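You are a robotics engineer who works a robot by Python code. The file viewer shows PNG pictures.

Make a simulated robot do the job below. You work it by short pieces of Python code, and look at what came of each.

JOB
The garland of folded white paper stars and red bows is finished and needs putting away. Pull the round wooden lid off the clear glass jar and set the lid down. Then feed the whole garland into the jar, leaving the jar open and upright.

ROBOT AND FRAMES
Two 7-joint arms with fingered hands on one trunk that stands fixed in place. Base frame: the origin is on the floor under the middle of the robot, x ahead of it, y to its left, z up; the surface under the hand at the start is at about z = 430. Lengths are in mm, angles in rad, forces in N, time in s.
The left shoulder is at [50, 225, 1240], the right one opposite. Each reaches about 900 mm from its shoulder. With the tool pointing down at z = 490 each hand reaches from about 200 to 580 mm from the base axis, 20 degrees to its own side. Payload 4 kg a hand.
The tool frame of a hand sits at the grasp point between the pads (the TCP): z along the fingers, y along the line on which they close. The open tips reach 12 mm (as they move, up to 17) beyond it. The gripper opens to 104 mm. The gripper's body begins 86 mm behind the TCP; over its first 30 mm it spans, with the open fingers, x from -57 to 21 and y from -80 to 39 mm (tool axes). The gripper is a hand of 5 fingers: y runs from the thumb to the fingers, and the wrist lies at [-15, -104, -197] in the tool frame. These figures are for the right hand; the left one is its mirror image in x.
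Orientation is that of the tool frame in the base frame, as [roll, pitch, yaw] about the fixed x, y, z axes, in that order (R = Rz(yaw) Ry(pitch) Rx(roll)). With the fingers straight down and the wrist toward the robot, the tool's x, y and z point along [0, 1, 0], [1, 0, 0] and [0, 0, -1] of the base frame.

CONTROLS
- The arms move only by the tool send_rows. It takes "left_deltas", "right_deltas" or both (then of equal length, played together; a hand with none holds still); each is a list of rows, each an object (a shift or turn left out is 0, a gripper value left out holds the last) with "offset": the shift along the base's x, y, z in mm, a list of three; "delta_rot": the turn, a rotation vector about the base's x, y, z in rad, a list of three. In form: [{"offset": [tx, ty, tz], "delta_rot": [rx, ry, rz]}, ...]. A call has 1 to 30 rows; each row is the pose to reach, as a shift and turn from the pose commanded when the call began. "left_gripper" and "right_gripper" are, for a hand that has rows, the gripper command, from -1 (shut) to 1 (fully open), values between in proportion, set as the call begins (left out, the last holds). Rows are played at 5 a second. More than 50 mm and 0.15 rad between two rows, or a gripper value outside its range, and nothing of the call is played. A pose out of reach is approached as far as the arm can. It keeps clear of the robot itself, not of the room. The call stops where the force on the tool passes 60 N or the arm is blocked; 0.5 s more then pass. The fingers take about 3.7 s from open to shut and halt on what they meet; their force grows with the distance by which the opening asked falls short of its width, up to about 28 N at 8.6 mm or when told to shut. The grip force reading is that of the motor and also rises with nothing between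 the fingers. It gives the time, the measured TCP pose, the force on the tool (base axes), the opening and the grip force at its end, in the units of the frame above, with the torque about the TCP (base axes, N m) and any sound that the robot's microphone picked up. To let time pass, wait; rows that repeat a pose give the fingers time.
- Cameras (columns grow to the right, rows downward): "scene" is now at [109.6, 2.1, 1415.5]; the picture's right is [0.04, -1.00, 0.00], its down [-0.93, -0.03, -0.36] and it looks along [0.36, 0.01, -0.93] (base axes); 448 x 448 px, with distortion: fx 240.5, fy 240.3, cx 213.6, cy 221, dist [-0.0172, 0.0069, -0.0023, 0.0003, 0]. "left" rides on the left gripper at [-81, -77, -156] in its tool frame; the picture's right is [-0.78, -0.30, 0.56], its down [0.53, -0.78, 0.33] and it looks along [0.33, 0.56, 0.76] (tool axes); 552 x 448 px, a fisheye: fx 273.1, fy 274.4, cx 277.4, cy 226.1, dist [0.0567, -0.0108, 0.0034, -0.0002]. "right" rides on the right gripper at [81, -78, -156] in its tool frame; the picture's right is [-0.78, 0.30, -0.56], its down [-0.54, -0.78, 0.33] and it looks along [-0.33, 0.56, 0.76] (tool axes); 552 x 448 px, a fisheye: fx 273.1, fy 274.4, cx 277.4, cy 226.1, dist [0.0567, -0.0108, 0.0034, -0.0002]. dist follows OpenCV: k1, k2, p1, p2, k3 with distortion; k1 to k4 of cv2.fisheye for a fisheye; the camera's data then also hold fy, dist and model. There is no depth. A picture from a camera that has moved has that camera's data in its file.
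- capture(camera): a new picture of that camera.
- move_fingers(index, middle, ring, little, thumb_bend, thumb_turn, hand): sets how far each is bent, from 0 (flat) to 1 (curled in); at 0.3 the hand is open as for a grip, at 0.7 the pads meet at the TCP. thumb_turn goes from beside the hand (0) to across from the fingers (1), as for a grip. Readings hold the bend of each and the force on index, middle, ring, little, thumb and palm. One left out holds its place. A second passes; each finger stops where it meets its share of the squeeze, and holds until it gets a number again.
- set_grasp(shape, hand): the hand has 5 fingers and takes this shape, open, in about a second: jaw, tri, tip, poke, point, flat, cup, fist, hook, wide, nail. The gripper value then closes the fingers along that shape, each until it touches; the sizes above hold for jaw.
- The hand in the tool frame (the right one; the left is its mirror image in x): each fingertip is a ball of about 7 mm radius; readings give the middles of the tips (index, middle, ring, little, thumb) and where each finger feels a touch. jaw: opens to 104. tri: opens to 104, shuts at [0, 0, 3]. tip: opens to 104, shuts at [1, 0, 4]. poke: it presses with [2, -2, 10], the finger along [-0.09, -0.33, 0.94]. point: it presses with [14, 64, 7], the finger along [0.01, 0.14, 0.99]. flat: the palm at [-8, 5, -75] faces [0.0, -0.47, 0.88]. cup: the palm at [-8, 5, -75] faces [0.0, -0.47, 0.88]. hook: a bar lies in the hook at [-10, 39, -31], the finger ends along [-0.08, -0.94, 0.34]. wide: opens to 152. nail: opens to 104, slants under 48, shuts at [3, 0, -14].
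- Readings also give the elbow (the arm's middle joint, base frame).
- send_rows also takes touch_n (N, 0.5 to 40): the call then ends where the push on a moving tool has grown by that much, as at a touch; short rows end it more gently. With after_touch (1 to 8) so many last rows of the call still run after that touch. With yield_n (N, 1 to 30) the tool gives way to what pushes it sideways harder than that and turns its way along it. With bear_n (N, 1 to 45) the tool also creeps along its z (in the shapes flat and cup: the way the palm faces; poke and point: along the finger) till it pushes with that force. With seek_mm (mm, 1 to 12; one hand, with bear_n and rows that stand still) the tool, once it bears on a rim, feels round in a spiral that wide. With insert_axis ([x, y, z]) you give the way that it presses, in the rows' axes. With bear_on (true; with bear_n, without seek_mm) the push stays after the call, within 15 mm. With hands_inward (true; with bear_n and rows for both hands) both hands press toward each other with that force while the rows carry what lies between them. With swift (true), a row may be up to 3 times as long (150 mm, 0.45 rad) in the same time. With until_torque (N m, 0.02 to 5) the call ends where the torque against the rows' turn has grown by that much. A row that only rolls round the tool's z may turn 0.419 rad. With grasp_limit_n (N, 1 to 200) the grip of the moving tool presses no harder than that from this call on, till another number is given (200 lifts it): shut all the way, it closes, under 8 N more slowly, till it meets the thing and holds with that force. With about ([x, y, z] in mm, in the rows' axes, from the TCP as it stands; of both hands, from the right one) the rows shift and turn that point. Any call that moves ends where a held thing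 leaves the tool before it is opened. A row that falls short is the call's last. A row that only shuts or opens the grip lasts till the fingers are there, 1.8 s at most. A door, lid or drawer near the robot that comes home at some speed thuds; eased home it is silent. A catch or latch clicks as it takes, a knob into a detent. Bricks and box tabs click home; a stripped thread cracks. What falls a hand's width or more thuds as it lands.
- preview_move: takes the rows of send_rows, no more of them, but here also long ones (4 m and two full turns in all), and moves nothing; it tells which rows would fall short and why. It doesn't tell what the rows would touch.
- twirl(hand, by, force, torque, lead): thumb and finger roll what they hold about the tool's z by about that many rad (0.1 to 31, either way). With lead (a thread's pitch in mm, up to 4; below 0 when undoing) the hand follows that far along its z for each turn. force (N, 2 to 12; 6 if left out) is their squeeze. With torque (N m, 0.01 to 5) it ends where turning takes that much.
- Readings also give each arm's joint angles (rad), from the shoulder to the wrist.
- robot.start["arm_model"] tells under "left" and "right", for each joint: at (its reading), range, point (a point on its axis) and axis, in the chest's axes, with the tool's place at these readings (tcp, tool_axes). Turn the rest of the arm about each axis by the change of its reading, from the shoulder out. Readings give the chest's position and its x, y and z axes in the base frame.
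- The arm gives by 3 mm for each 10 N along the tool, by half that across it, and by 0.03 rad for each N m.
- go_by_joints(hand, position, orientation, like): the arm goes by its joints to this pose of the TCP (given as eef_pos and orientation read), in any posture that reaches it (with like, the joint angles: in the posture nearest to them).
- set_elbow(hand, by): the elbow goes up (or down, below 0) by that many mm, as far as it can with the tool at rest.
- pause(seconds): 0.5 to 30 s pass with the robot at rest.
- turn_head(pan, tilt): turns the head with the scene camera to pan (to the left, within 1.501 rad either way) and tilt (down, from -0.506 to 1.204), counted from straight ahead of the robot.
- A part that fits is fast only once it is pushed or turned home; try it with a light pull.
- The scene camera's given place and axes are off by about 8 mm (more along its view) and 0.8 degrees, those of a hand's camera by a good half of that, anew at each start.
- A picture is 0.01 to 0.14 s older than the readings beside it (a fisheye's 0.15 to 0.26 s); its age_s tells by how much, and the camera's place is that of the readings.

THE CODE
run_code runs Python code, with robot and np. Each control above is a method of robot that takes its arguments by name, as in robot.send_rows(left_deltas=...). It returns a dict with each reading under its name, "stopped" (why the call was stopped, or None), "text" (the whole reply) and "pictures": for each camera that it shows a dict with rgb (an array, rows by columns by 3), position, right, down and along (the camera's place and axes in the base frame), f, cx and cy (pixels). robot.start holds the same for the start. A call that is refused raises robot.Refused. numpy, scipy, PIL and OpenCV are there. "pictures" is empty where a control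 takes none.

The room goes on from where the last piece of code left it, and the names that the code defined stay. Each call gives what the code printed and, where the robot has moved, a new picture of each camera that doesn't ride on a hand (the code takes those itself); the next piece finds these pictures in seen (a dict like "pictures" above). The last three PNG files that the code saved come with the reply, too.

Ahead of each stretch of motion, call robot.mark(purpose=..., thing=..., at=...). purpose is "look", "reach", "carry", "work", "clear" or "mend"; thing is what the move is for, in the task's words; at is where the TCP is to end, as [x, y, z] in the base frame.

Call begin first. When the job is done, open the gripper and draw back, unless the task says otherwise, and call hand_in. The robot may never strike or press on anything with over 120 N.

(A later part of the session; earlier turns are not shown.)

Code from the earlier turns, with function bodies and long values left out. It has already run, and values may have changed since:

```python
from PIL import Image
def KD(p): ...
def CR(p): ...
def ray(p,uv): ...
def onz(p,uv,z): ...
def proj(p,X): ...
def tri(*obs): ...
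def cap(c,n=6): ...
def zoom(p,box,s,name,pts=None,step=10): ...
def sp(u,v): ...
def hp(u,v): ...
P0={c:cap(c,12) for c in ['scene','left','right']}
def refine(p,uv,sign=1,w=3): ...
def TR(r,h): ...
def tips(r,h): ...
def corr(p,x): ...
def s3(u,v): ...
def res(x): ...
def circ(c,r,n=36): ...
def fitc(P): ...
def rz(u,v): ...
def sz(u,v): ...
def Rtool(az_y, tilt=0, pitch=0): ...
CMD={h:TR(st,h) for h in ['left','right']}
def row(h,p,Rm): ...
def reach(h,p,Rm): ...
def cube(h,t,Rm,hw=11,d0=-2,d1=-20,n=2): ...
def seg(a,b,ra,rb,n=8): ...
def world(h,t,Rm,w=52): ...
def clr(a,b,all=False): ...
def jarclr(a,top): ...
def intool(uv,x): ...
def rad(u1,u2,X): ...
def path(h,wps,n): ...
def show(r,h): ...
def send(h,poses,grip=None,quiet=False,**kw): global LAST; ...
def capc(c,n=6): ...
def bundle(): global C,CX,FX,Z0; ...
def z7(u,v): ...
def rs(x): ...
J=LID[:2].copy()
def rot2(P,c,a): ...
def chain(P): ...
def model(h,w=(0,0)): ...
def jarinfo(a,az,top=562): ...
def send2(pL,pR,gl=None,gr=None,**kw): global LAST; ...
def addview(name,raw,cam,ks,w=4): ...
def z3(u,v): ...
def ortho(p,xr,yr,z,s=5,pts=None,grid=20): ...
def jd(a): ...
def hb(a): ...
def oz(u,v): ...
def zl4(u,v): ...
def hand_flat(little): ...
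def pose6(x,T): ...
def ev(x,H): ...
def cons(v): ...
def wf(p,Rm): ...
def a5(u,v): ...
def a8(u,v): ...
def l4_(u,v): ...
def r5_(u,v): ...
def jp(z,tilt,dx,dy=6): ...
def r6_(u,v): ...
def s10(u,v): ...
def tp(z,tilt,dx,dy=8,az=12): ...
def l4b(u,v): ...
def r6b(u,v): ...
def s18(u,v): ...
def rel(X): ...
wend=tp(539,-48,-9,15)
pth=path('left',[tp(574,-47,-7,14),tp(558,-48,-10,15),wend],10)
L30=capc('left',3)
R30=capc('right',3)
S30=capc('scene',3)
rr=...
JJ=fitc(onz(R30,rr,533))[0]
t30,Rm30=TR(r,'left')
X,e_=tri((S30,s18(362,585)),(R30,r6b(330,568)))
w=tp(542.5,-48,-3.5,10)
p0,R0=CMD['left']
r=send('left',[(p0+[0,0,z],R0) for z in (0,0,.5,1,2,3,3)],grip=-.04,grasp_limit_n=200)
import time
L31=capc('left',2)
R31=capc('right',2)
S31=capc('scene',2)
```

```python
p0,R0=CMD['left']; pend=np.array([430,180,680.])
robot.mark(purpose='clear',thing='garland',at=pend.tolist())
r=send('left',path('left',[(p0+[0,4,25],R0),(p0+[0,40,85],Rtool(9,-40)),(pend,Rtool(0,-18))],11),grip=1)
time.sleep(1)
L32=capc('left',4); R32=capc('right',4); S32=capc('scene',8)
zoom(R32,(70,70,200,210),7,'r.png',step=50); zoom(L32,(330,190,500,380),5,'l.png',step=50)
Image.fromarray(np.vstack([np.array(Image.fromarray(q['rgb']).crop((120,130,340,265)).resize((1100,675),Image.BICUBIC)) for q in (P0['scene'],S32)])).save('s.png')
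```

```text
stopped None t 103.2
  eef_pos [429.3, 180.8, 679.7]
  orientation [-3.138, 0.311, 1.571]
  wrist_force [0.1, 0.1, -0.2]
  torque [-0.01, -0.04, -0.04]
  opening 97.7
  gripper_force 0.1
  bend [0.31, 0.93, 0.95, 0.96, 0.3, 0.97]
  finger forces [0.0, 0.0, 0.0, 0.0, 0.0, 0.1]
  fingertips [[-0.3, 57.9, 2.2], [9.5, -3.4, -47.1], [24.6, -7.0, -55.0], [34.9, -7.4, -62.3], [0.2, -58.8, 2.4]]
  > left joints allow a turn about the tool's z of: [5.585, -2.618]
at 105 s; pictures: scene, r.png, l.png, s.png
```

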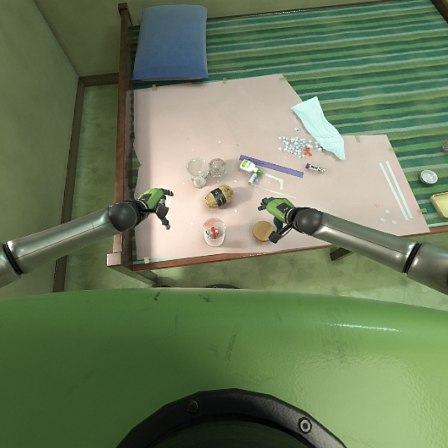

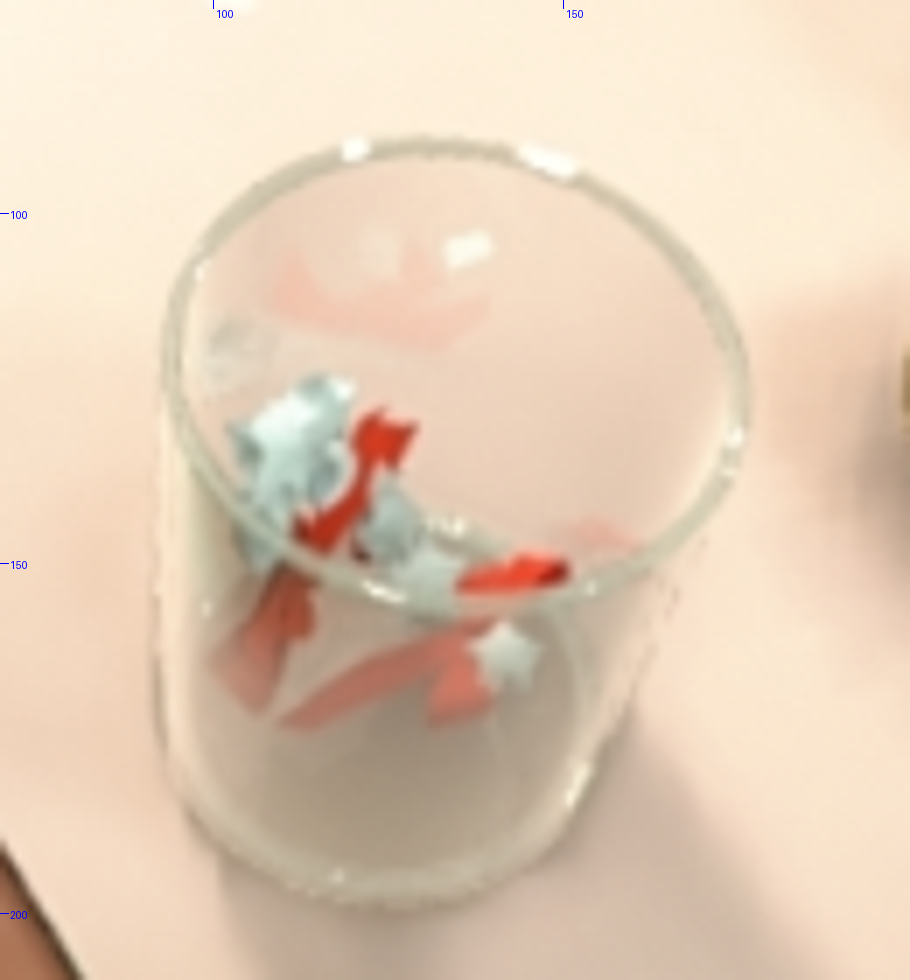

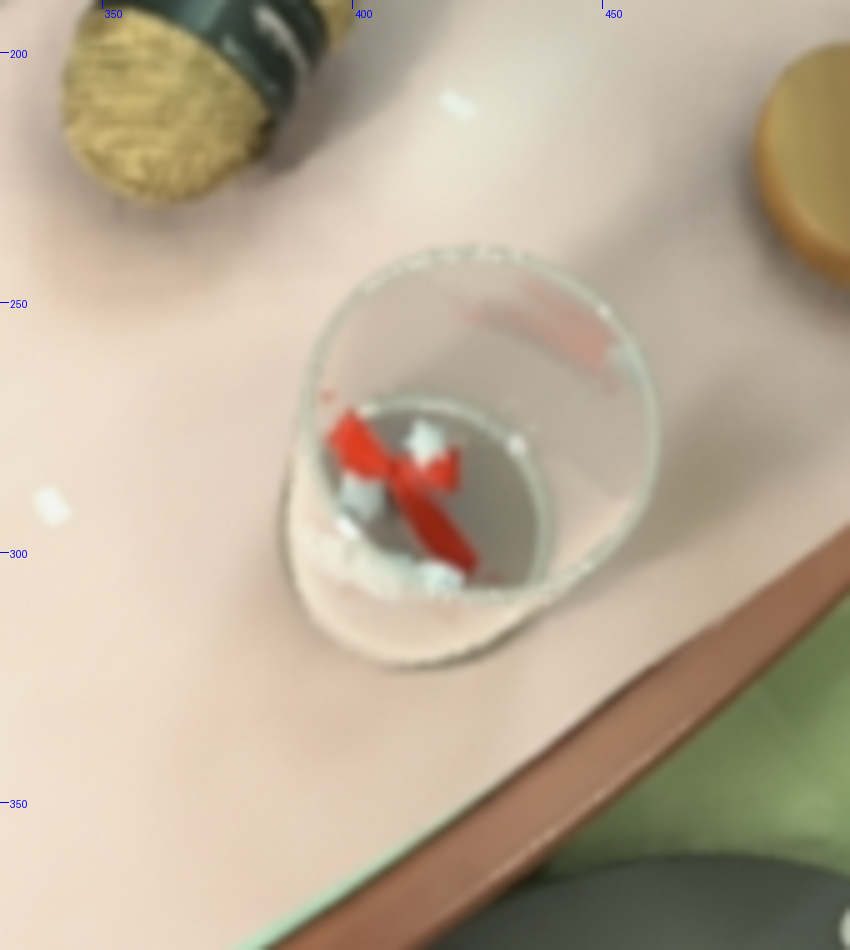

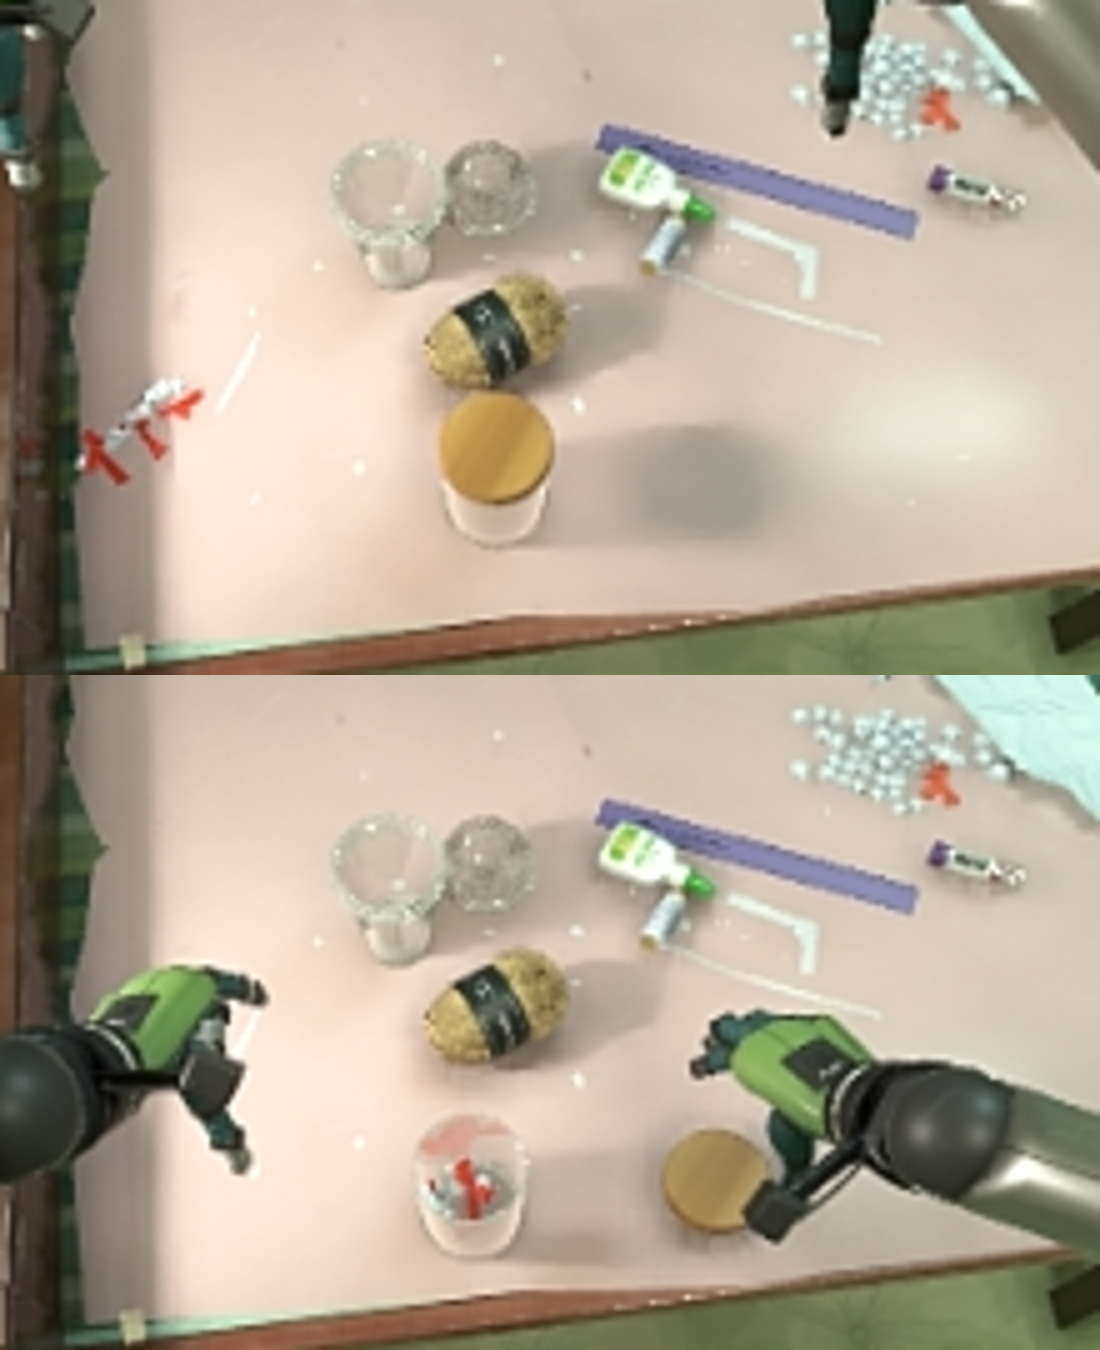

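```python
def l5c(u,v): return (330+u/5-.5,190+v/5-.5)
def r7c(u,v): return (70+u/7-.5,70+v/7-.5)
for n,a,b_ in [('end star',(427,440),(507,655)),('tail1',(470,568),(285,722)),('wing1',(345,425),(545,568)),('top star',(440,577),(275,425))]:
    X,e_=tri((L32,l5c(*a)),(R32,r7c(*b_))); print(n,rel(X),e_)
print([rel(onz(R32,r7c(325,380),z)).tolist() for z in (533,510,490,475)])
print('jar shift',np.linalg.norm(JJ-J))
zoom(S32,(195,212,235,252),20,'s.png',circ([*JJ,533],43.3,60),step=50)
```

```text
end star [-12.  18. 448.  22.] [0.9, 0.9]
tail1 [  2. -21. 439.  21.] [2.2, 2.2]
wing1 [  3.  39. 442.  39.] [0.9, 0.9]
top star [ 25. -17. 497.  30.] [1.6, 1.6]
[[6.0, -21.0, 533.0, 22.0], [21.0, -10.0, 510.0, 23.0], [33.0, 0.0, 490.0, 33.0], [42.0, 8.0, 475.0, 43.0]]
jar shift 40.45573011454686
at 105 s; pictures: s.png
```

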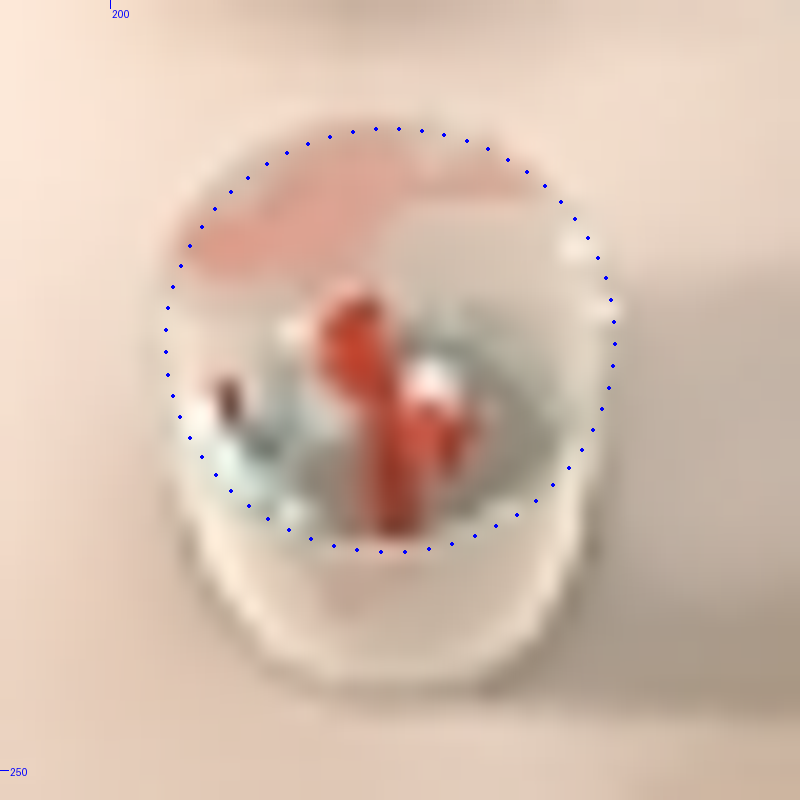

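Request:
hand_in()

```text
Handed in.
```

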